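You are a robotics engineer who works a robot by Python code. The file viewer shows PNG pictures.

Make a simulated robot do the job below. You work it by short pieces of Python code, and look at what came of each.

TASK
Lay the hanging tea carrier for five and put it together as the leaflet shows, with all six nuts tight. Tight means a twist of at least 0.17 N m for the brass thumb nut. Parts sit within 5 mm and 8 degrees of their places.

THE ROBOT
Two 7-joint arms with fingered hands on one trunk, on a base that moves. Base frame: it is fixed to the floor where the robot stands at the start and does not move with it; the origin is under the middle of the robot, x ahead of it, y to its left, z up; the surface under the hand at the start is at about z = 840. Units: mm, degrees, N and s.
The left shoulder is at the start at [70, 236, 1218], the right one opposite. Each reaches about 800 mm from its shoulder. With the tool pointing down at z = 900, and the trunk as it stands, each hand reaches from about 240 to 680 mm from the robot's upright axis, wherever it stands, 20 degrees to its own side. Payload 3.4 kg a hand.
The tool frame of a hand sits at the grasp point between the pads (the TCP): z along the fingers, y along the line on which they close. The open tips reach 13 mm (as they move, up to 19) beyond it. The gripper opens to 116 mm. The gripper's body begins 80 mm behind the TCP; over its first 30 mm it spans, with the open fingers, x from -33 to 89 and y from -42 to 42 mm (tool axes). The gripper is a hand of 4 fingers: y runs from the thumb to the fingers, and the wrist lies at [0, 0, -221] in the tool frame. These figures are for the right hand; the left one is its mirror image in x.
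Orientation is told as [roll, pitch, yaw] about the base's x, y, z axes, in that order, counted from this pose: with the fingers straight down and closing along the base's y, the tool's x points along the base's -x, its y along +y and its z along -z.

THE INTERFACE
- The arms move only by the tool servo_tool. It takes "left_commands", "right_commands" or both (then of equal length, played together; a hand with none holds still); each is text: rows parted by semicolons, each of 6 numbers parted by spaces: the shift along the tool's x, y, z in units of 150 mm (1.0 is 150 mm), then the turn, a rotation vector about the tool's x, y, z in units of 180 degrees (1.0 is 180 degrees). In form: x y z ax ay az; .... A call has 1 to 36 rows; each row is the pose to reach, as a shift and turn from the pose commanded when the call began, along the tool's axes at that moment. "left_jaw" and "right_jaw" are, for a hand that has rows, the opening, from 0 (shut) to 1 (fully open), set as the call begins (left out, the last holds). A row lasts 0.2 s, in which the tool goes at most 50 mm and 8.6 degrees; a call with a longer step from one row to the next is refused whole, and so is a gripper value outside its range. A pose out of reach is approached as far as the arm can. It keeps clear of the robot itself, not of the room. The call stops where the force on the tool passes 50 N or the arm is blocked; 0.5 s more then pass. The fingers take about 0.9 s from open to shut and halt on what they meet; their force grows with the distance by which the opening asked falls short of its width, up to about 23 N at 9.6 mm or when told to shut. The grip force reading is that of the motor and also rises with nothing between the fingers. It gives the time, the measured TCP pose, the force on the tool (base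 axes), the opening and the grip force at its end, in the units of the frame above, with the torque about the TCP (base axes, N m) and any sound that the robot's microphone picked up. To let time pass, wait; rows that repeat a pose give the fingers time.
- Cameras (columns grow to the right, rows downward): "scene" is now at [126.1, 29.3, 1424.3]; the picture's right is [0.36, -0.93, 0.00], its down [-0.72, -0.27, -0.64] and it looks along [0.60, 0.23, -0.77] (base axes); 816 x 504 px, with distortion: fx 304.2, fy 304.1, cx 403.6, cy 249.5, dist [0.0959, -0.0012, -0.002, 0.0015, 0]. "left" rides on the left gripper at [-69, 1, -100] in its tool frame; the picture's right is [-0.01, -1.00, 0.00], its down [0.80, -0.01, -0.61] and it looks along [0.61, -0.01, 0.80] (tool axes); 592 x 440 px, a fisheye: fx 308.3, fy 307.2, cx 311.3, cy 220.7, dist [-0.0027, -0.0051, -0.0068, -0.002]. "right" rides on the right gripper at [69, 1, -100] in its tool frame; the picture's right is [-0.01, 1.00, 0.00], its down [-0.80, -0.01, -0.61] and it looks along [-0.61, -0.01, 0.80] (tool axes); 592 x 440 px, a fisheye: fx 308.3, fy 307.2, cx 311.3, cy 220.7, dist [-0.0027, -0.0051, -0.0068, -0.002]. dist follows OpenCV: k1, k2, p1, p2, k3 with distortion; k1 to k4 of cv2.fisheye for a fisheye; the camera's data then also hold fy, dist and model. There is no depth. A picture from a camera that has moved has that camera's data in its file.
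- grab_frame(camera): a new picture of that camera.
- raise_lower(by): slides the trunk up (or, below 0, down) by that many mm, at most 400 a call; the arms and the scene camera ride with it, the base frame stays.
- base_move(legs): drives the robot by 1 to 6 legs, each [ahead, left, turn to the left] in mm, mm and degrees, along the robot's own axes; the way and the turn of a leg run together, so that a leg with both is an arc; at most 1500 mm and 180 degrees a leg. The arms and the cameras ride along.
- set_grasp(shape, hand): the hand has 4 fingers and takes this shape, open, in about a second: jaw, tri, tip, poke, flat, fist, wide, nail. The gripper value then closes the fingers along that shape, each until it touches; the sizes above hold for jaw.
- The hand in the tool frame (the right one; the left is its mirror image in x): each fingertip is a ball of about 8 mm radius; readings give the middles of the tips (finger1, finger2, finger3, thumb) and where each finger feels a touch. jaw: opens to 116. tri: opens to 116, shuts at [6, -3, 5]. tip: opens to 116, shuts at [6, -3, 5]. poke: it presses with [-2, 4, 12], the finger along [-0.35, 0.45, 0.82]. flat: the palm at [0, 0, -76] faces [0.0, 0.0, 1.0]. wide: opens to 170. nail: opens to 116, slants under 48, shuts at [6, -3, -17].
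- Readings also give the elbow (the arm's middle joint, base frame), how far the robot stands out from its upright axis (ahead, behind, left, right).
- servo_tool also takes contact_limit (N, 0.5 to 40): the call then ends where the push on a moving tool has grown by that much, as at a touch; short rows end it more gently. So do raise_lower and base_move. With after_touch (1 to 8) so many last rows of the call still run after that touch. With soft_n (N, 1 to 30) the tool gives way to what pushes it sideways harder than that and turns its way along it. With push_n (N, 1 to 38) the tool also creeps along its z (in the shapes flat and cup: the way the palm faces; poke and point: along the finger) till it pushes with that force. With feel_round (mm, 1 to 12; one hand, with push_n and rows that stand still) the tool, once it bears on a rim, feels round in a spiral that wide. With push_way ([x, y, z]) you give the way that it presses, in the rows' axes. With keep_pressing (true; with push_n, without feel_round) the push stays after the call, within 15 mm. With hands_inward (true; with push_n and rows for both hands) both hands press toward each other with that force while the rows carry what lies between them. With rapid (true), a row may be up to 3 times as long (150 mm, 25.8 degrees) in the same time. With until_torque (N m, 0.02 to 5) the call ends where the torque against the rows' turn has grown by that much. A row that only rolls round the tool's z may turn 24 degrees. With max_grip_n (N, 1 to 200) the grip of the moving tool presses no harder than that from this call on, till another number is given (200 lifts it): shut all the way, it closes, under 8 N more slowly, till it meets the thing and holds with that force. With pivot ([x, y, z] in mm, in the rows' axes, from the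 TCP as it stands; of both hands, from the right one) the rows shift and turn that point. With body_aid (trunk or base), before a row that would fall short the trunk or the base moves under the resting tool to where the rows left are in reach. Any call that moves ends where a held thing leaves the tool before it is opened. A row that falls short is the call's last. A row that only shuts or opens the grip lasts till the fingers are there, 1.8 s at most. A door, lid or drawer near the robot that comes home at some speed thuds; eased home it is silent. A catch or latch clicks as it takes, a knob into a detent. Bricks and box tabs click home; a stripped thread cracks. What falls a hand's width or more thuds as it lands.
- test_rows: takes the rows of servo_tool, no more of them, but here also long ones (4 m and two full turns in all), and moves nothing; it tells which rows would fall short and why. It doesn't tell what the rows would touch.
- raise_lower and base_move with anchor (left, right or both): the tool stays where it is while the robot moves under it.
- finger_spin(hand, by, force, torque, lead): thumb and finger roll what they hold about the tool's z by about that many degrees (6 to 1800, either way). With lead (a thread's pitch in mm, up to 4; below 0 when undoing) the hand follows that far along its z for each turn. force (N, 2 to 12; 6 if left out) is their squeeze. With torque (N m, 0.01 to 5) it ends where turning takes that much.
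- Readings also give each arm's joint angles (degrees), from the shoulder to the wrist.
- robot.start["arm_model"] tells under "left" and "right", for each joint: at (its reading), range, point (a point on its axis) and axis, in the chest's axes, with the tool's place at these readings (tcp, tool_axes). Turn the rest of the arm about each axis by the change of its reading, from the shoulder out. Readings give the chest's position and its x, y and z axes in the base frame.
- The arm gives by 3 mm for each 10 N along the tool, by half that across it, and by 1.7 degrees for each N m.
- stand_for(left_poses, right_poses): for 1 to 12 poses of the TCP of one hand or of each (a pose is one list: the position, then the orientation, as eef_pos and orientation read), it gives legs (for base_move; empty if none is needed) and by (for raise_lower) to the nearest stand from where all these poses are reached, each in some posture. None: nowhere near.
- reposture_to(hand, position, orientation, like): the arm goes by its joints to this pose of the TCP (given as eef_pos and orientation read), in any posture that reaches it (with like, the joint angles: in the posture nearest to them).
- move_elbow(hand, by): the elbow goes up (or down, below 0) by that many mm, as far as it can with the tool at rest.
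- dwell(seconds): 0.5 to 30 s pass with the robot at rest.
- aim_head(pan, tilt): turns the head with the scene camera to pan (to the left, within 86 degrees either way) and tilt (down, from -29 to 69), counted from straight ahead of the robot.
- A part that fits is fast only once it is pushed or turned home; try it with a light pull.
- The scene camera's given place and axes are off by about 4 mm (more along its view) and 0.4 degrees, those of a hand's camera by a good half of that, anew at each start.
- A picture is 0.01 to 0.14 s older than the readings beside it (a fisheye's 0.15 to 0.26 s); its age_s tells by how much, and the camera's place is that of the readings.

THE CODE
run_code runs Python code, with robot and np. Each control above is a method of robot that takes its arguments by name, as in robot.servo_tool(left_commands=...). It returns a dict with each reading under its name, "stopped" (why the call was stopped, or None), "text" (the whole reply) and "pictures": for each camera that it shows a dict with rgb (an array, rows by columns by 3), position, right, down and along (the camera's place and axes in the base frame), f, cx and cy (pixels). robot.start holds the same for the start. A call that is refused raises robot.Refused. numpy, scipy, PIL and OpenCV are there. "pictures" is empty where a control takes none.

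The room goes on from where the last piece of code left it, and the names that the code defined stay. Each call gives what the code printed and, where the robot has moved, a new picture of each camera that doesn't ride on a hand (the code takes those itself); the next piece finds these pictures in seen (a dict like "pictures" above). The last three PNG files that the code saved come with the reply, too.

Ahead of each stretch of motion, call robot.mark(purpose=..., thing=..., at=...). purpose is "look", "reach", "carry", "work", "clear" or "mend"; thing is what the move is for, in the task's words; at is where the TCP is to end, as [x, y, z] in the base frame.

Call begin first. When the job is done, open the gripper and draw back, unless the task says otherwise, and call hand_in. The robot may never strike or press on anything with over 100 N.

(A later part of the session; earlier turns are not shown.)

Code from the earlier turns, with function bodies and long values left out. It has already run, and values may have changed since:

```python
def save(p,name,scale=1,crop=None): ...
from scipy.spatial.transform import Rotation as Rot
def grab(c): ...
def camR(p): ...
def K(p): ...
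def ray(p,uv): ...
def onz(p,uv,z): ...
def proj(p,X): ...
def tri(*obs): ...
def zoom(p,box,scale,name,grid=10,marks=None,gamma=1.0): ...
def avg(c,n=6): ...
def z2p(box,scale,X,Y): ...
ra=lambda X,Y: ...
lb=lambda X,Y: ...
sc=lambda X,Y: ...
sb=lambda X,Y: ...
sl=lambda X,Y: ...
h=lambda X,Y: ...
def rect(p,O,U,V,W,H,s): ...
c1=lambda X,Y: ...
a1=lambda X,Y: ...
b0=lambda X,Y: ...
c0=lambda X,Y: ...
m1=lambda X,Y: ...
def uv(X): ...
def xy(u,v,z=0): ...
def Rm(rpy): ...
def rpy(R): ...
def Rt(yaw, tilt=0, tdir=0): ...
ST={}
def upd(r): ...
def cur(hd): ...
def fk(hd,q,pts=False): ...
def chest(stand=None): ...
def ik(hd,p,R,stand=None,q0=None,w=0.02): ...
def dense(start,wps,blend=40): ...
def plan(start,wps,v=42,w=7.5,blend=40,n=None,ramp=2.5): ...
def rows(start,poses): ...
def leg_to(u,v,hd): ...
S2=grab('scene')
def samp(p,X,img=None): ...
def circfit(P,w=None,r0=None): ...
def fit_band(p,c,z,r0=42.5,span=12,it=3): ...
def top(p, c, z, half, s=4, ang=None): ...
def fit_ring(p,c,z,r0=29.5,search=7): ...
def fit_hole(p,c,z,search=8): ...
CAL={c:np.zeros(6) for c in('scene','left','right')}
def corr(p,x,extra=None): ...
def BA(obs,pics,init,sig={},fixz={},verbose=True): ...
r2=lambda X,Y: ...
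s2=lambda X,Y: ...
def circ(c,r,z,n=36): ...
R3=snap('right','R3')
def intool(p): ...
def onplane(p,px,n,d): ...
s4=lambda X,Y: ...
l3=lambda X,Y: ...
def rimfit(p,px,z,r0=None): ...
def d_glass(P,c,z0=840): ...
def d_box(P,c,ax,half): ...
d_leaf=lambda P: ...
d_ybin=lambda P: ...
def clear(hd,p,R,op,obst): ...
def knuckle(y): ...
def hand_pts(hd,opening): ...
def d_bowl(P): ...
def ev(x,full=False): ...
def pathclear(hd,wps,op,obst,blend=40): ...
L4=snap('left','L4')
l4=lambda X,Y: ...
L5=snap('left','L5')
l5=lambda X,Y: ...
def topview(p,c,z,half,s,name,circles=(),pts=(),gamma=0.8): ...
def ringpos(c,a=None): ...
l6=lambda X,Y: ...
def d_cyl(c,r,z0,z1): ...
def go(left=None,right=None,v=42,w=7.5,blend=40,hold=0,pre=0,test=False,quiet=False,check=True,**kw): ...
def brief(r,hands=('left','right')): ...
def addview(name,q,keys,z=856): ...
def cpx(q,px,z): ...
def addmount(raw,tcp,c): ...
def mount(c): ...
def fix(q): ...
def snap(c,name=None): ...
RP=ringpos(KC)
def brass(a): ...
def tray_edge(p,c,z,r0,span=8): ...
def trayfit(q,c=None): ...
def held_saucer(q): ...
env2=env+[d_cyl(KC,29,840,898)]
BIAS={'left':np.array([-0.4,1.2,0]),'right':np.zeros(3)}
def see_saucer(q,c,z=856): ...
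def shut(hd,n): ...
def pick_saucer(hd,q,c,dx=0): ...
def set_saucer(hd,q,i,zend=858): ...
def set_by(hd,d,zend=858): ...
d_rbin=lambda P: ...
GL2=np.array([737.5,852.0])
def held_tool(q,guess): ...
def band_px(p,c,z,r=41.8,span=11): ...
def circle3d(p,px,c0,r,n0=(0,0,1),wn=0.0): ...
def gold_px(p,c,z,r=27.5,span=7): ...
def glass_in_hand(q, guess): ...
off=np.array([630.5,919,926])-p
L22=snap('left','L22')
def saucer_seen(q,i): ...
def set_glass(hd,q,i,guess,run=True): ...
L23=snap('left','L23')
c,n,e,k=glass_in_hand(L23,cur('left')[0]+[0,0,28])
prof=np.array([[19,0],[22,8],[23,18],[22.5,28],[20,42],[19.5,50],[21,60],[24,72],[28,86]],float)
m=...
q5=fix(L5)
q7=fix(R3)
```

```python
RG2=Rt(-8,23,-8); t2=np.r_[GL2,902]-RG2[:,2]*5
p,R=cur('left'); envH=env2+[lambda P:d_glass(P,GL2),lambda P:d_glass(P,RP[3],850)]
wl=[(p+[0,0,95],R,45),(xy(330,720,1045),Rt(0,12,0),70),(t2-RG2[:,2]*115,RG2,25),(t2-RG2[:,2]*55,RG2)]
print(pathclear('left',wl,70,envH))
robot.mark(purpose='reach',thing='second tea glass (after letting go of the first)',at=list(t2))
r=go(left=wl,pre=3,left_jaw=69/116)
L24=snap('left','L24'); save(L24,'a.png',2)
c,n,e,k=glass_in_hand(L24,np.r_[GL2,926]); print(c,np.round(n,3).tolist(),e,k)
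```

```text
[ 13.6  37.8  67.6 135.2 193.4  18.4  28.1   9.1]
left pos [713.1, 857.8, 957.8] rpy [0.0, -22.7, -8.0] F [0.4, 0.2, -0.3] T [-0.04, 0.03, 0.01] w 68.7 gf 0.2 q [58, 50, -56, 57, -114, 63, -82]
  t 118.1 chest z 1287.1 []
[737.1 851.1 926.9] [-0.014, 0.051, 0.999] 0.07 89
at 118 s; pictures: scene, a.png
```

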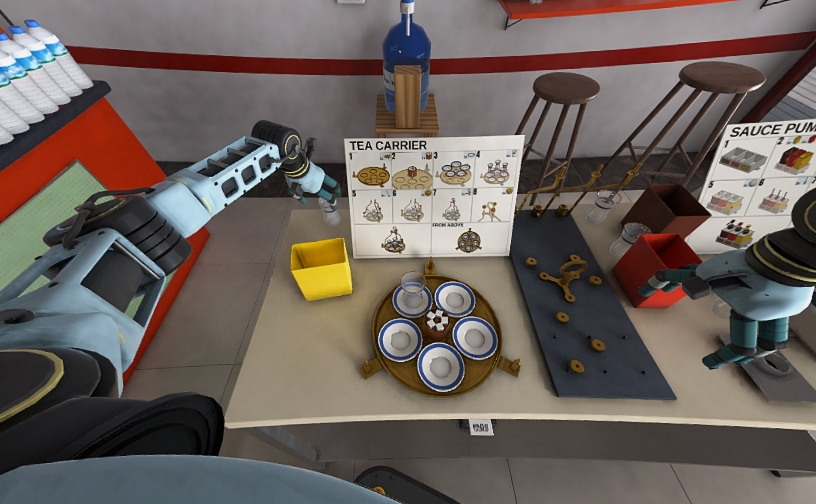

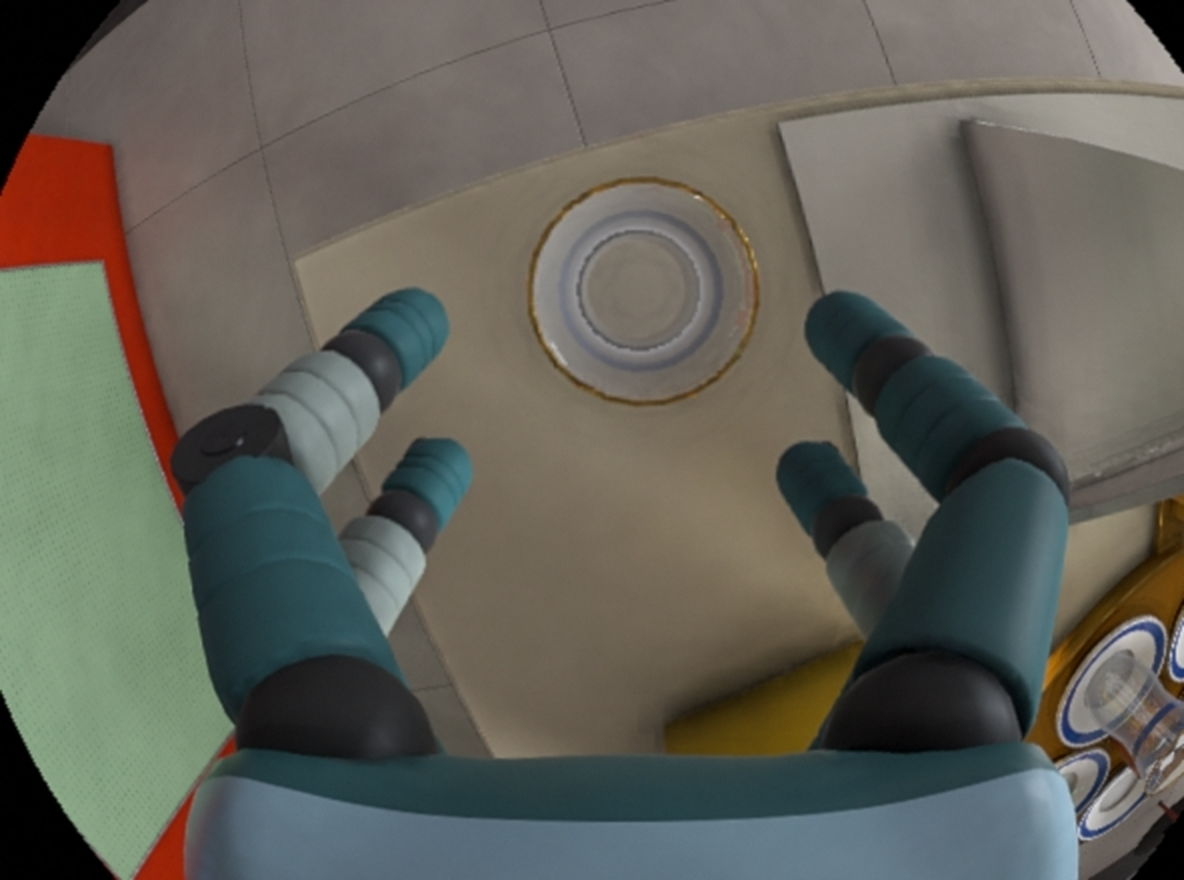

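```python
g=np.r_[c[:2],902]-RG2@BIAS['left']; t2=g-RG2[:,2]*5
r=go(left=[(t2-RG2[:,2]*25,RG2,10),(t2,RG2)],v=18)
r=upd(robot.servo_tool(left_commands='0 0 0 0 0 0; 0 0 0 0 0 0',left_jaw=0.0,max_grip_n=9)); brief(r,['left']); print(r['left_fingertips'])
L25=snap('left','L25'); save(L25,'a.png',2)
c,n,e,k=glass_in_hand(L25,np.r_[GL2,926]); print(c,np.round(n,3).tolist(),e,k)
```

```text
left pos [737.2, 848.4, 905.6] rpy [0.0, -23.2, -8.1] F [0.0, 0.3, -0.4] T [-0.04, 0.01, 0.01] w 68.7 gf 0.1 q [60, 38, -57, 35, -114, 55, -91]
  t 120.5 chest z 1287.1 []
left pos [737.2, 848.1, 905.2] rpy [0.0, -23.2, -8.1] F [0.5, 0.1, -0.8] T [0.02, -0.01, -0.02] w 29.3 gf 6.4 q [60, 38, -57, 35, -114, 55, -91]
  t 122.8 chest z 1287.1 ['left_touch: [[-15.8, 20.6, 1.0], [14.9, 15.9, 4.1], [15.9, -15.3, 3.3], [-15.2, -16.1, 1.9]]']
[[-18.9, 23.1, 5.1], [18.9, 22.0, 3.1], [18.9, -22.7, 3.9], [-18.9, -21.0, 3.9]]
[737.  849.7 927.2] [-0.024, -0.006, 1.0] 0.06 79
at 123 s; pictures: scene, a.png
```

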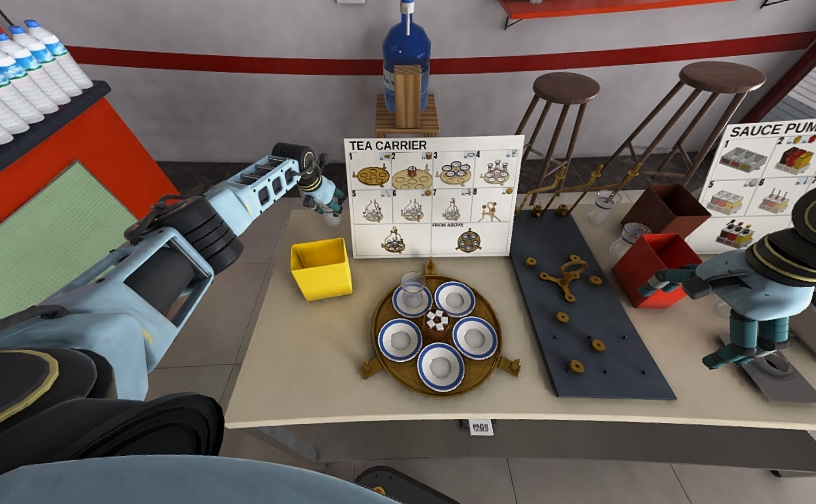

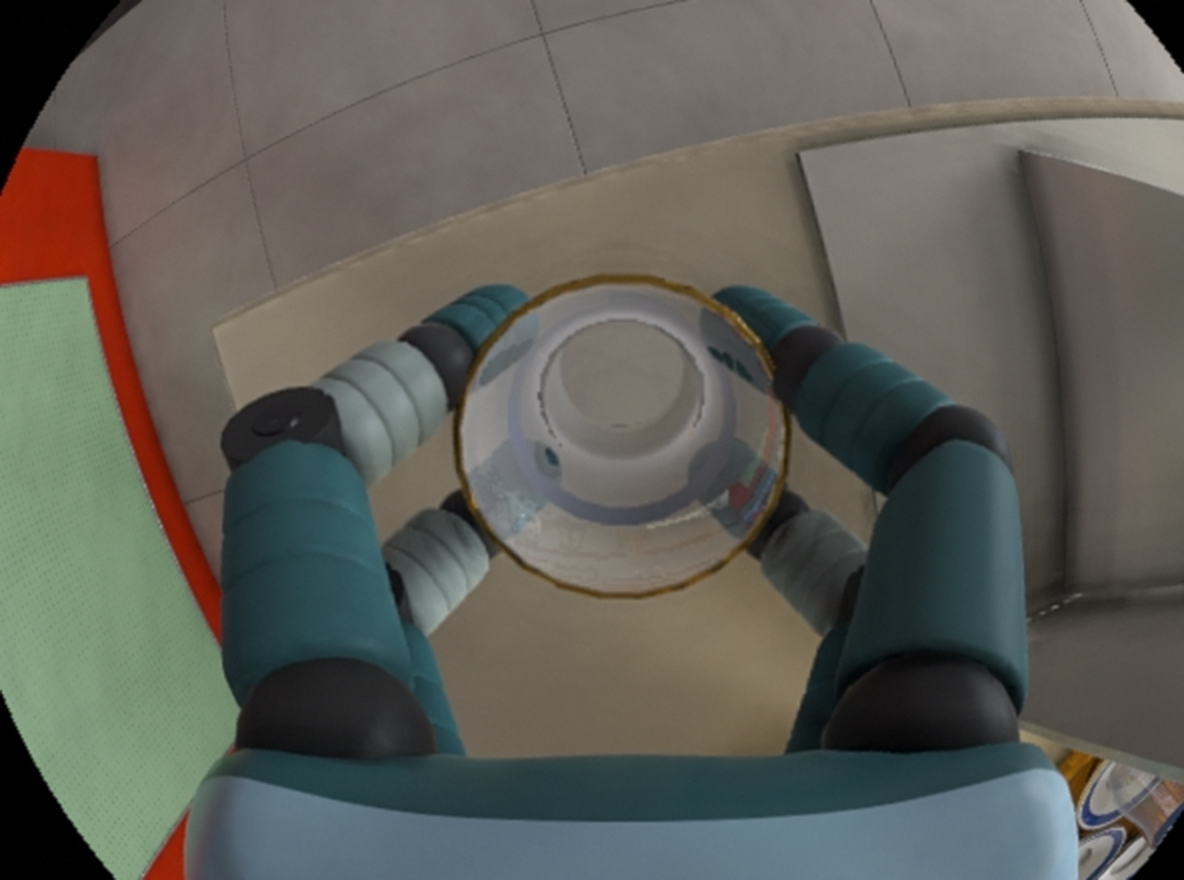

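```python
p,R=cur('left'); off=c-p
robot.mark(purpose='carry',thing='second tea glass',at=[*RP[4],915])
r=go(left=[(p+[-14,3,45],R)],v=18,pre=1)
L26=snap('left','L26'); save(L26,'a.png',2)
c,n,e,k=glass_in_hand(L26,cur('left')[0]+off); print(c,np.round(n,3).tolist(),e,k, c-cur('left')[0],off)
```

```text
left pos [722.4, 850.4, 951.9] rpy [0.0, -23.2, -8.1] F [0.3, -0.4, -0.8] T [0.01, 0.0, -0.04] w 29.0 gf 8.9 q [59, 48, -57, 54, -115, 62, -83]
  t 124.6 chest z 1287.1 ['left_touch: [[-14.8, 20.4, -0.5], [17.0, 15.4, 4.5], [16.5, -17.0, 4.1], [-16.8, -16.3, 1.7]]']
[721.1 851.8 974.5] [-0.057, -0.011, 0.998] 0.06 75 [-1.3  1.4 22.6] [-0.2  1.6 22. ]
at 125 s; pictures: scene, a.png
```

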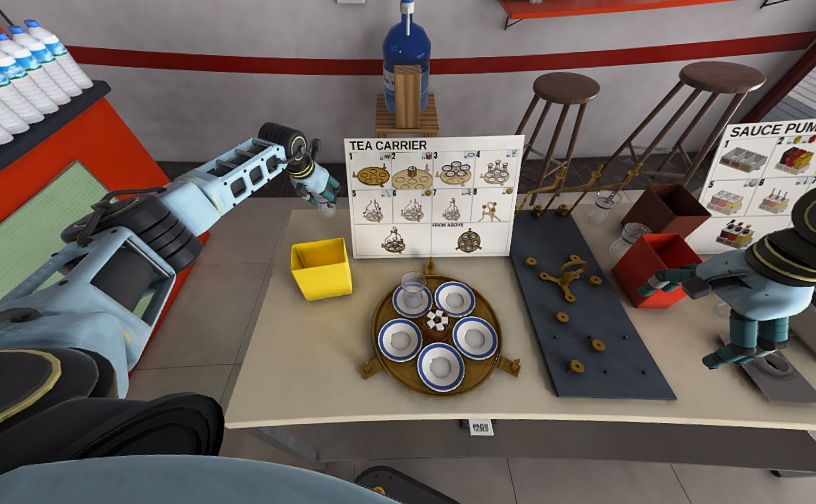

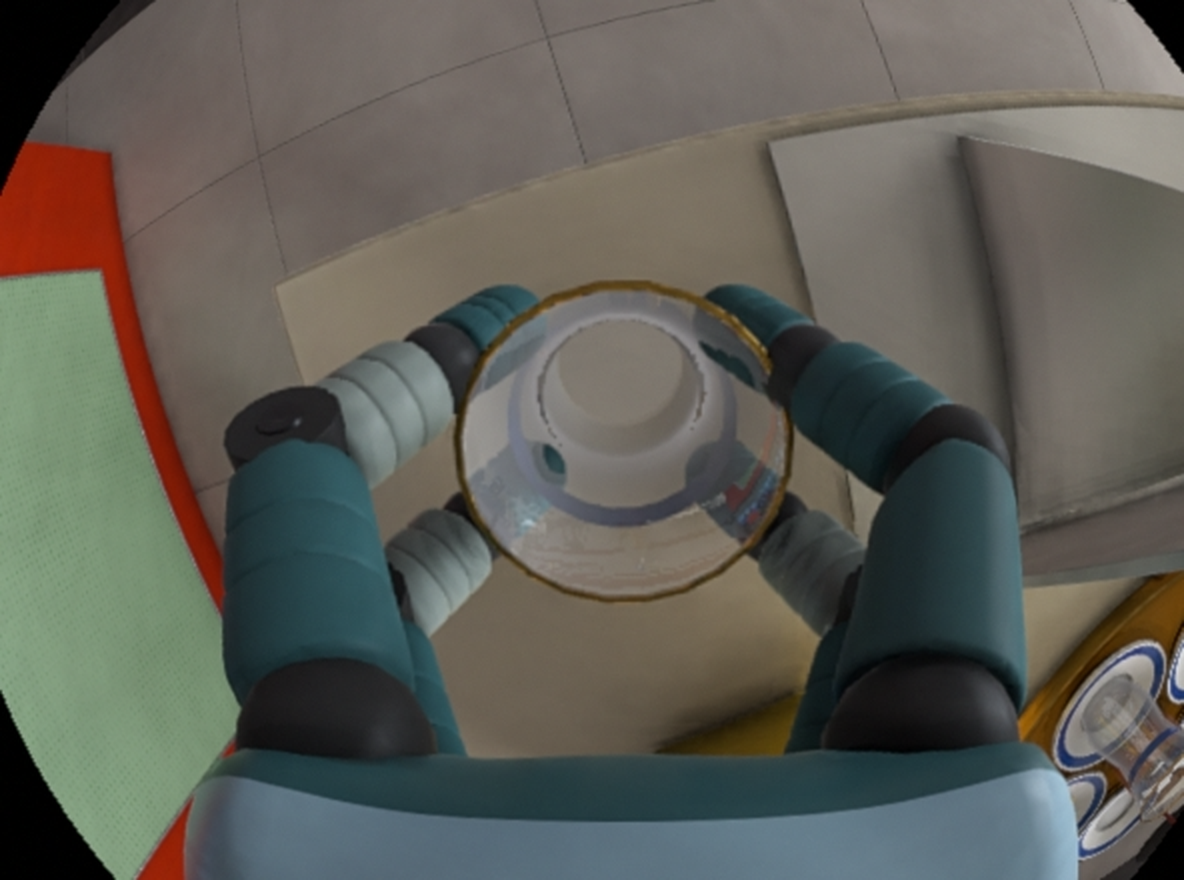

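```python
p,R=cur('left'); off=c-p
Rp=Rt(-20,19,-20); Q=Rp@R.T; offp=Q@off
hov=np.r_[RP[4],936+25]-offp
wl=[(xy(440,750,1065),R,60),(xy(290,700,1065),Rt(-14,21,-14),60),(hov+[0,8,60],Rp,35),(hov,Rp)]
ps,rs=dense(cur('left'),wl); print(pathclear('left',wl,30,envH[:-2]+envH[-1:]),'glass-bin',d_ybin(ps+off+[0,0,-66]).min()-28,'glass-glass',d_glass(ps+off+[0,0,-66],RP[3],850).min()-28)
r=go(left=wl,v=36)
L27=snap('left','L27'); save(L27,'a.png',2)
set_glass('left',L27,4,cur('left')[0]+offp,run=False)
```

```text
[ 15.2  58.7 185.8  67.5 195.   42.1  43.2] glass-bin 8.70046157106767 glass-glass 45.427266445332236
left pos [391.3, 601.5, 938.7] rpy [-0.3, -18.7, -19.6] F [0.2, -0.3, -0.4] T [-0.03, 0.01, 0.0] w 27.1 gf 9.0 q [41, 51, -72, 132, -143, 86, -21]
  t 129.4 chest z 1288.5 ['left_touch: [[-13.8, 18.9, -2.5], [15.0, 14.0, 3.0], [15.1, -14.1, 3.2], [-15.5, -15.0, 1.2]]']
rim [393.6 601.9 960.9] n [0.742, -0.198, 0.641] 0.08 71 foot [329.8 618.9 905.8] saucer [395.  603.1]
new rpy [  9.5 -68.5 -27.1] tcp at seat [409.9 598.2 920.2]
at 129 s; pictures: scene, a.png
```

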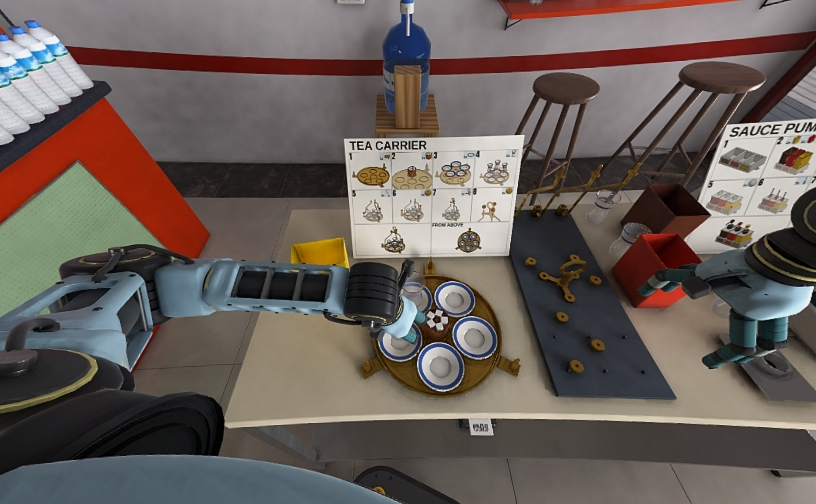

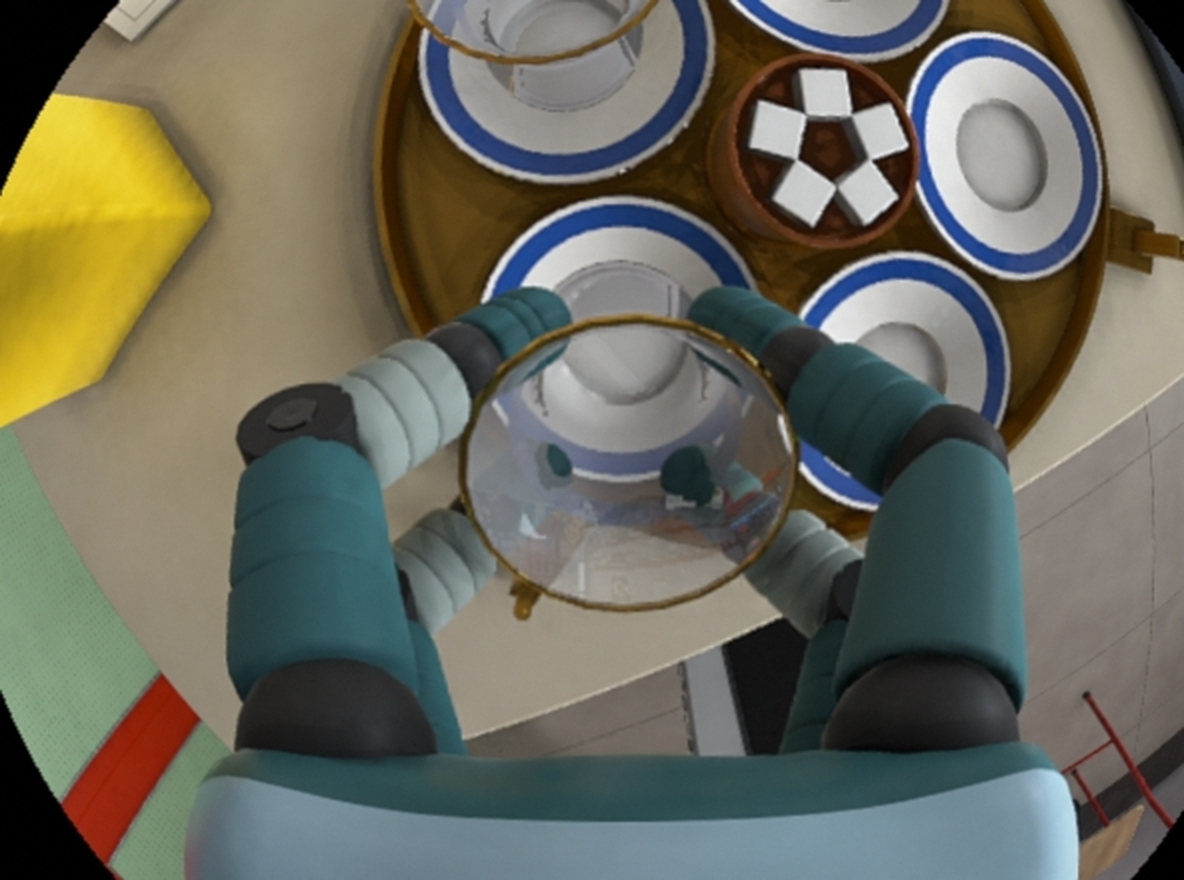

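```python
def glass_in_hand(q,guess):
    n0=-q['tcp'][1][:,2]
    px=gold_px(q,guess[:2],guess[2],span=9); best=None
    for nn in (n0,np.array([0,0,1.])):
        c,n,e=circle3d(q,px,guess,27.8,n0=nn/nn[2]); sc_=np.arccos(n@(n0+[0,0,1])/np.linalg.norm(n0+[0,0,1]))
        if best is None or sc_<best[0]: best=(sc_,c,n,e)
    return best[1],best[2],round(best[3],2),len(px)
set_glass('left',L27,4,cur('left')[0]+offp+[-3,1,0],run=False)
```

```text
rim [387.7 603.3 963.1] n [-0.145, 0.02, 0.989] 0.1 73 foot [400.2 601.6 878.1] saucer [395.  603.1]
new rpy [ -2.  -10.4 -19.2] tcp at seat [395.  601.8 911.3]
at 129 s; pictures: none, as the robot has not moved
```

```python
r=set_glass('left',L27,4,cur('left')[0]+offp+[-3,1,0])
L28=snap('left','L28'); save(L28,'a.png',2)
c,n,e,k=glass_in_hand(L28,cur('left')[0]+[0,1,25]); print(c,np.round(n,3).tolist(),e,k,'foot',c-86*n,fit_band(L28,RP[4],860),trayfit(L28))
```

```text
rim [387.7 603.3 963.1] n [-0.145, 0.02, 0.989] 0.1 73 foot [400.2 601.6 878.1] saucer [395.  603.1]
new rpy [ -2.  -10.4 -19.2] tcp at seat [395.  601.8 911.3]
left pos [395.5, 604.1, 915.7] rpy [-1.9, -10.8, -19.4] F [-0.7, 0.2, -0.7] T [0.01, 0.0, -0.03] w 26.8 gf 9.7 q [42, 49, -71, 124, -134, 84, -26]
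  t 131.5 chest z 1287.9 ['left_touch: [[-14.3, 15.3, 1.4], [14.6, 15.3, 3.5], [16.6, -13.7, 2.2], [-16.7, -13.4, 1.2]]', "stopped in row 7 (left hand): the force on the tool changed by as much as was asked; the commanded pose now lies on the row's line, as far along as the tool got"]
[394.  605.6 941.4] [-0.059, -0.0, 0.998] 0.08 65 foot [399.1 605.6 855.6] (array([392.5, 603.6, 860. ]), np.float64(41.80826303366232), np.float64(0.05705979487754931), 32) (array([431.4, 527.2, 144.2]), np.float64(0.15), 46, array([429.9, 528.1]))
at 131 s; pictures: scene, a.png
```

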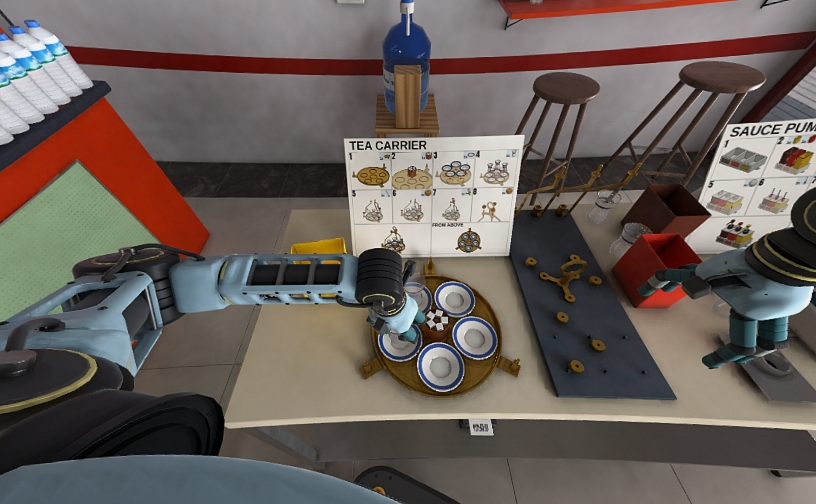

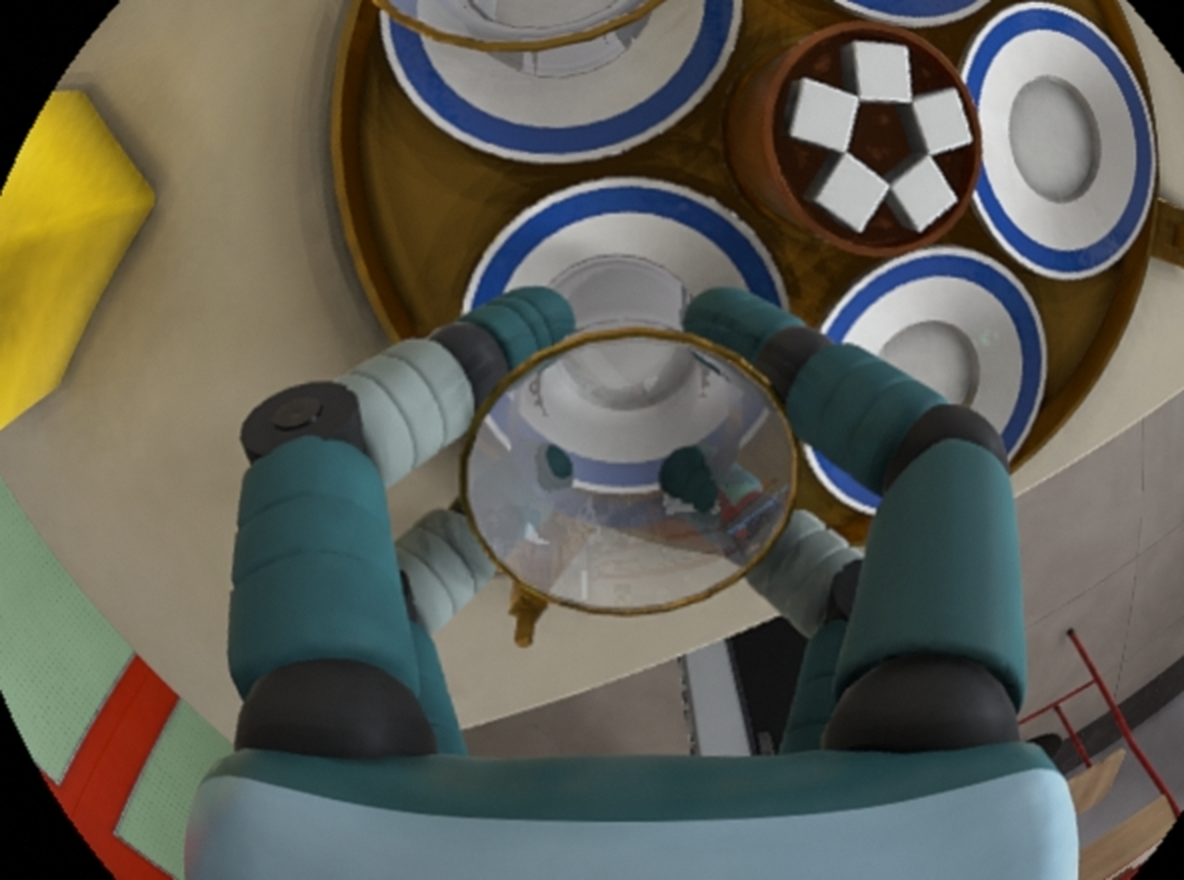

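```python
def reseat(hd,c,n,s,lead=(0,0,0),up=2):
    p,R=cur(hd); n=n+np.array(lead); n/=np.linalg.norm(n); foot=c-86*n
    ax=np.cross(n,[0,0,1]); Q=Rot.from_rotvec(ax/max(np.linalg.norm(ax),1e-9)*np.arccos(n[2])).as_matrix()
    at=lambda z:np.r_[s,z]+Q@(p-foot); R2_=Q@R
    return go(**{hd:[(at(foot[2]+up),R2_,2),(at(845),R2_)]},v=8,w=4,contact_limit=2.5)
r=reseat('left',c,n,np.array([392.2,603.8]),lead=(-0.012,0.004,0))
L29=snap('left','L29'); save(L29,'a.png',2)
c,n,e,k=glass_in_hand(L29,cur('left')[0]+[0,1,25]); print(c,np.round(n,3).tolist(),e,k,'foot',c-86*n,fit_band(L29,RP[4],860),trayfit(L29))
```

```text
left pos [393.7, 602.0, 910.2] rpy [-2.9, -6.9, -19.3] F [-0.6, 1.3, -1.1] T [-0.01, -0.02, 0.01] w 25.6 gf 9.3 q [42, 48, -70, 121, -130, 85, -28]
  t 133.1 chest z 1287.9 ['left_touch: [[-14.5, 13.9, 1.5], [14.7, 15.6, 2.9], [15.0, -13.6, 2.1], [-15.0, -14.2, 2.0]]', "stopped in row 5 (left hand): the force on the tool changed by as much as was asked; the commanded pose now lies on the row's line, as far along as the tool got"]
[394.  603.5 936.7] [-0.0, 0.006, 1.0] 0.08 73 foot [394.  603.  850.7] (array([394. , 603.5, 860. ]), np.float64(41.43696052990756), np.float64(0.033296511383859695), 38) (array([432.9, 527.8, 142.8]), np.float64(0.11), 43, array([434. , 527.2]))
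at 133 s; pictures: scene, a.png
```

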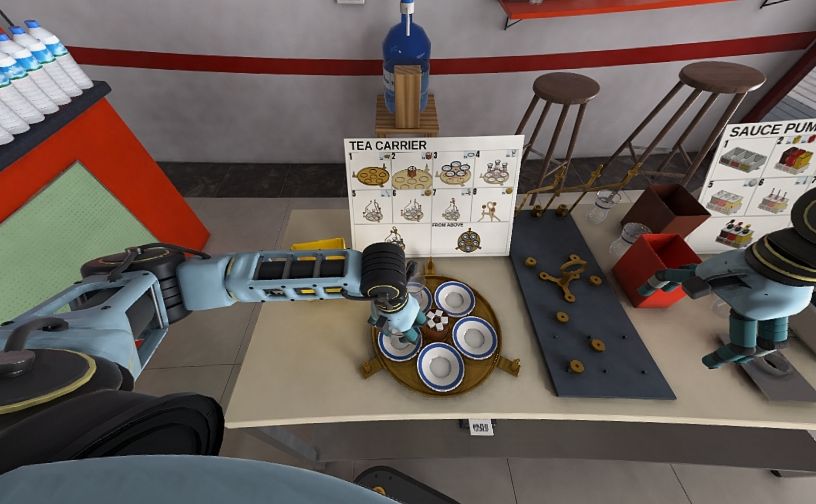

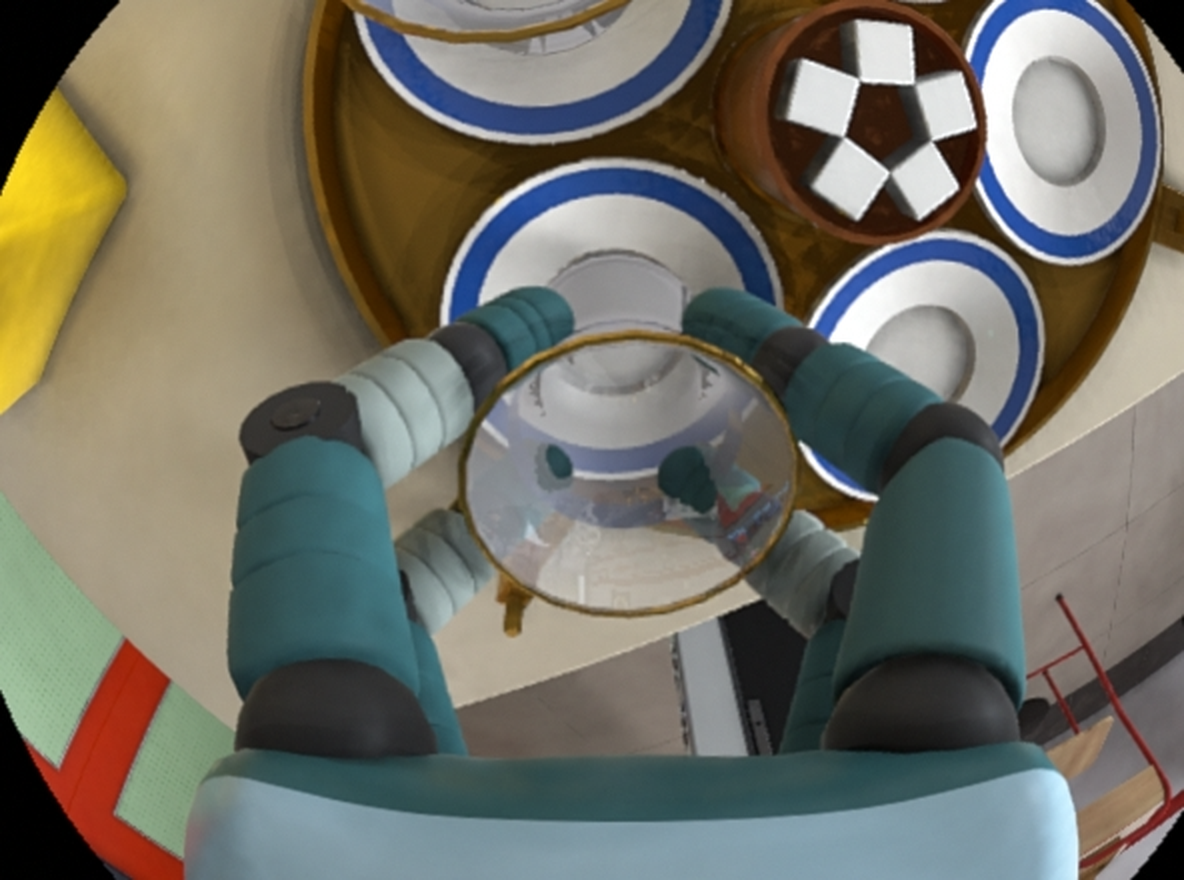

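```python
p,R=cur('left'); envI=env2+[lambda P:d_glass(P,RP[3],850),lambda P:d_glass(P,RP[4],850)]
pk=xy(165,760,1070)
wl=[(p-R[:,2]*90,R,40),(pk,Rt(-14))]
print(pathclear('left',wl,70,envI))
robot.mark(purpose='clear',thing='second tea glass',at=list(pk))
r=go(left=wl,pre=3,left_jaw=70/116)
S12=snap('scene','S12'); zoom(S12,(350,250,530,410),6,'a.png')
def stand(u,v,phi,z=1287): b=xy(u,v); return (b[0],b[1],8.2+phi,z)
for phi,u,v in[(45,-272,255),(52,-271,245)]:
    RS=stand(u,v,phi); print('phi',phi)
    for n,pp,R in[('G1',xy(208,-168,900),Rt(-30)),('G2',xy(385,-38,905),Rt(-40)),('G3',xy(506,-27,900),Rt(-80,10,-8)),('rod3',xy(495,65,995),Rt(-172)),('rod1',xy(495,205,995),Rt(-172)),('far',xy(313,462,990),Rt(-171)),('left',xy(96,586,990),Rt(-51)),('right',xy(98,336,990),Rt(69)),
      ('nutA',xy(81,194,866),Rt(0)),('nutfar',xy(346,463,895),Rt(0)),('nutleft',xy(79,614,895),Rt(0)),('nutright',xy(82,307,895),Rt(0)),('crown',xy(169,461,1190),Rt(0))]:
        q0=np.array([60,45,-60,80,60,-90,0.]); q,e=ik('right',pp,R,RS,q0)
        if e>1: q0[6]=130; q,e=ik('right',pp,R,RS,q0)
        print('  ',n,q.round().astype(int).tolist(),round(e,1))
```

```text
[190.6  88.2 171.1  60.4 177.8   9.7  47.3   9.5]
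left pos [383.5, 824.1, 1070.8] rpy [-0.2, 0.2, -13.9] F [0.5, 0.4, -0.8] T [-0.03, 0.04, -0.02] w 69.8 gf 0.1 q [47, 101, -49, 136, -86, 84, -53]
  t 138.0 chest z 1288.9 []
phi 45
   G1 [82, 137, -120, 94, 94, -54, -53] 0.0
   G2 [52, 99, -92, 72, 110, -55, -30] 0.0
   G3 [37, 70, -45, 30, 85, -63, -2] 0.0
   rod3 [53, 71, -45, 42, 75, -88, 102] 0.0
   rod1 [60, 55, -42, 42, 62, -92, 115] 0.0
   far [48, 25, -28, 74, 40, -109, 152] 0.0
   left [57, 10, -60, 80, 53, -104, 70] 0.0
   right [52, 67, -68, 138, 70, -92, -38] 0.0
   nutA [32, 90, -88, 141, 41, -59, 28] 0.0
   nutfar [59, 30, -62, 52, 63, -82, -20] 0.0
   nutleft [57, 4, -71, 63, 53, -88, 17] 0.0
   nutright [35, 68, -73, 135, 52, -80, 31] 0.0
   crown [85, 40, -62, 101, 91, -115, 24] 0.0
phi 52
   G1 [85, 147, -121, 93, 93, -56, -56] 0.0
   G2 [66, 108, -109, 74, 112, -53, -32] 0.0
   G3 [27, 83, -64, 38, 114, -54, -2] 0.0
   rod3 [50, 86, -62, 49, 96, -80, 104] 0.0
   rod1 [51, 70, -45, 52, 75, -89, 119] 0.0
   far [39, 30, -18, 81, 38, -112, 153] 0.0
   left [55, 19, -57, 87, 55, -105, 74] 0.0
   right [50, 77, -68, 143, 71, -87, -34] 0.0
   nutA [32, 97, -94, 143, 36, -53, 36] 0.0
   nutfar [54, 43, -60, 62, 65, -82, -15] 0.0
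   nutleft [55, 13, -69, 71, 54, -89, 22] 0.0
   nutright [35, 76, -75, 138, 51, -75, 36] 0.0
   crown [84, 50, -61, 107, 94, -115, 27] 0.0
at 138 s; pictures: scene, a.png
```

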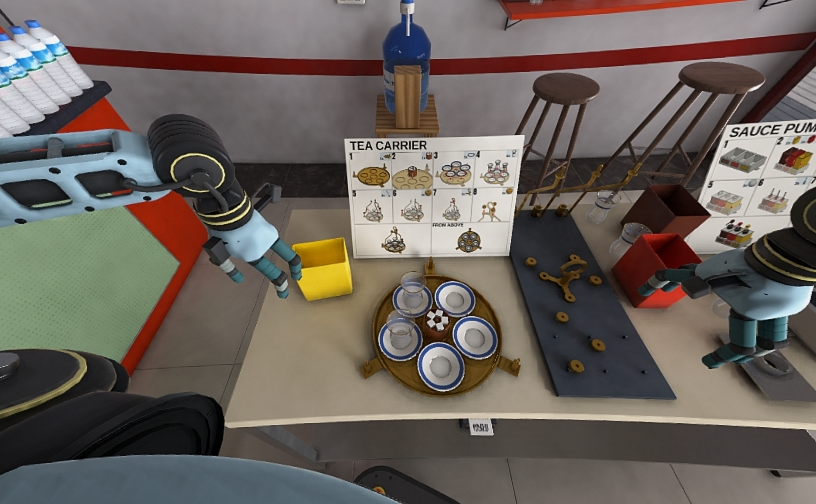

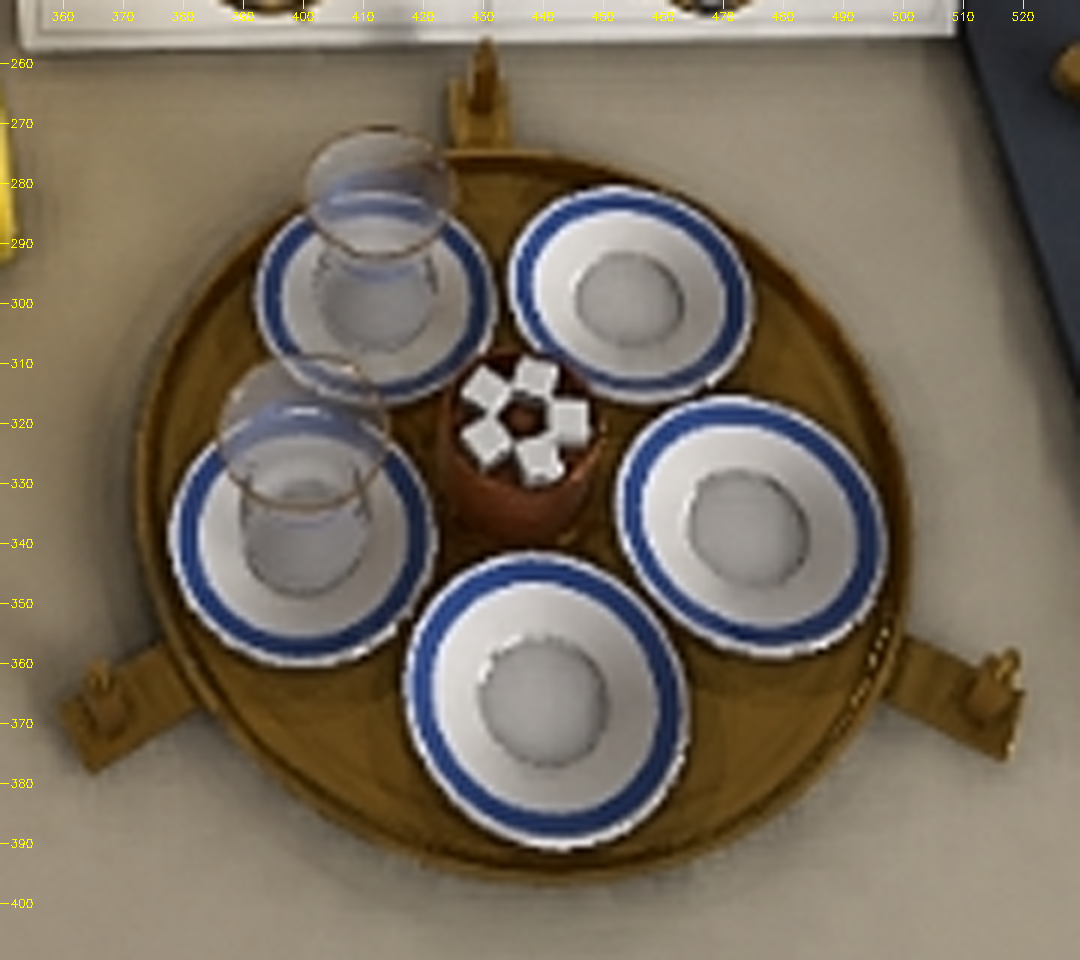

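```python
zoom(S12,(290,420,520,504),6,'a.png',grid=20,gamma=0.55)
S2c=corr(S2,CAL['scene']); zoom(S2c,(290,420,520,504),6,'b.png',grid=20,gamma=0.55)
print(ST['robot x, y, heading'],uv(ST['robot x, y, heading'][:2]),ST['stands out'])
```

```text
[-10.3, 565.7, -13.7] [-262.1  561.4    0. ] [565.0, 263.0, 578.0, 517.0]
at 138 s; pictures: a.png, b.png
```

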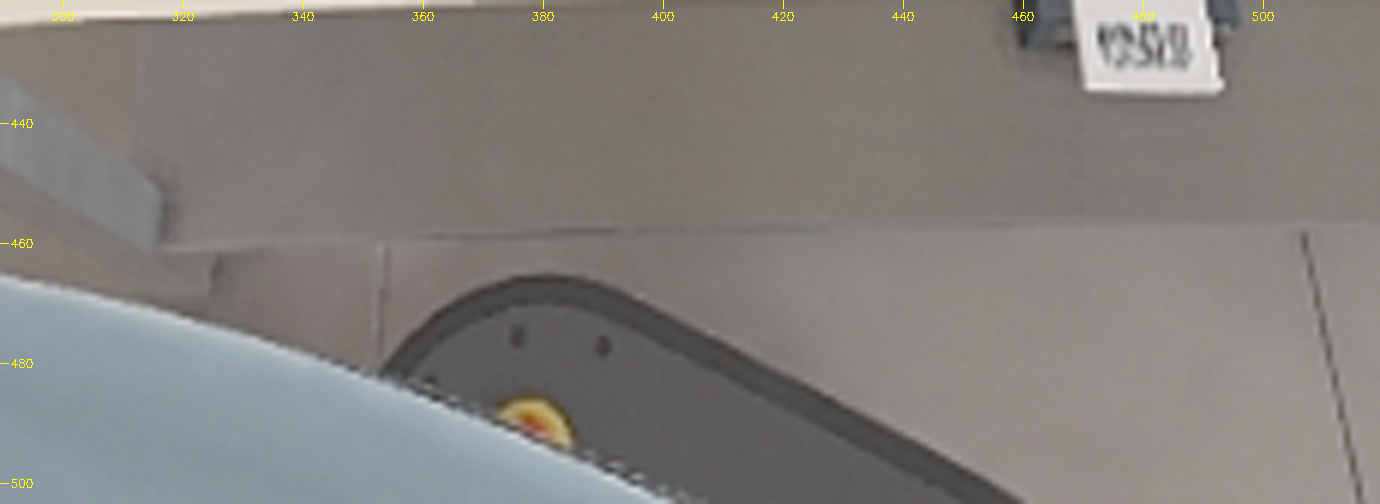

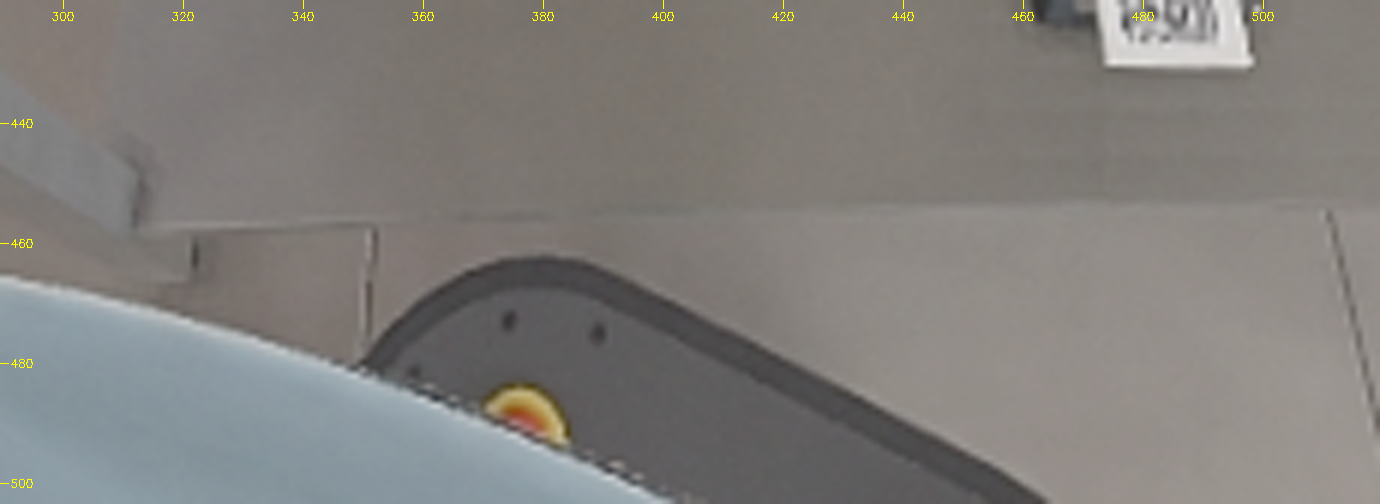

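```python
lg=leg_to(-273,235,8.2+45); print(lg)
robot.mark(purpose='reach',thing='the three tea glasses on the right',at=[712,66,905])
r=upd(robot.base_move(legs=[lg])); brief(r); print(r['robot x, y, heading'],uv(r['robot x, y, heading'][:2]))
robot.mark(purpose='look',thing='the three tea glasses on the right',at=list(cur('right')[0]))
r=upd(robot.aim_head(pan=-40,tilt=52)); print(r['head pan, tilt'])
S13=snap('scene','S13'); R11=snap('right','R11'); save(S13,'a.png',2); save(R11,'b.png',2)
```

```text
[-80.57322313590447, -336.3696800555825, 66.9]
left pos [-61.8, 703.5, 1070.4] rpy [-0.2, 0.2, 53.3] F [0.4, -0.2, -0.7] T [-0.04, -0.01, 0.0] w 69.8 gf 0.2 q [47, 101, -49, 136, -86, 84, -53]
right pos [546.9, 463.0, 1051.7] rpy [0.1, -0.2, -3.0] F [0.2, 0.1, 0.2] T [-0.02, 0.01, 0.0] w 96.6 gf 0.0 q [59, 53, -53, 98, 74, -103, 4]
  t 141.8 chest z 1288.3 []
[27.2, 240.0, 53.4] [-271.4  233.7    0. ]
[-40.0, 52.0]
at 144 s; pictures: scene, a.png, b.png
```

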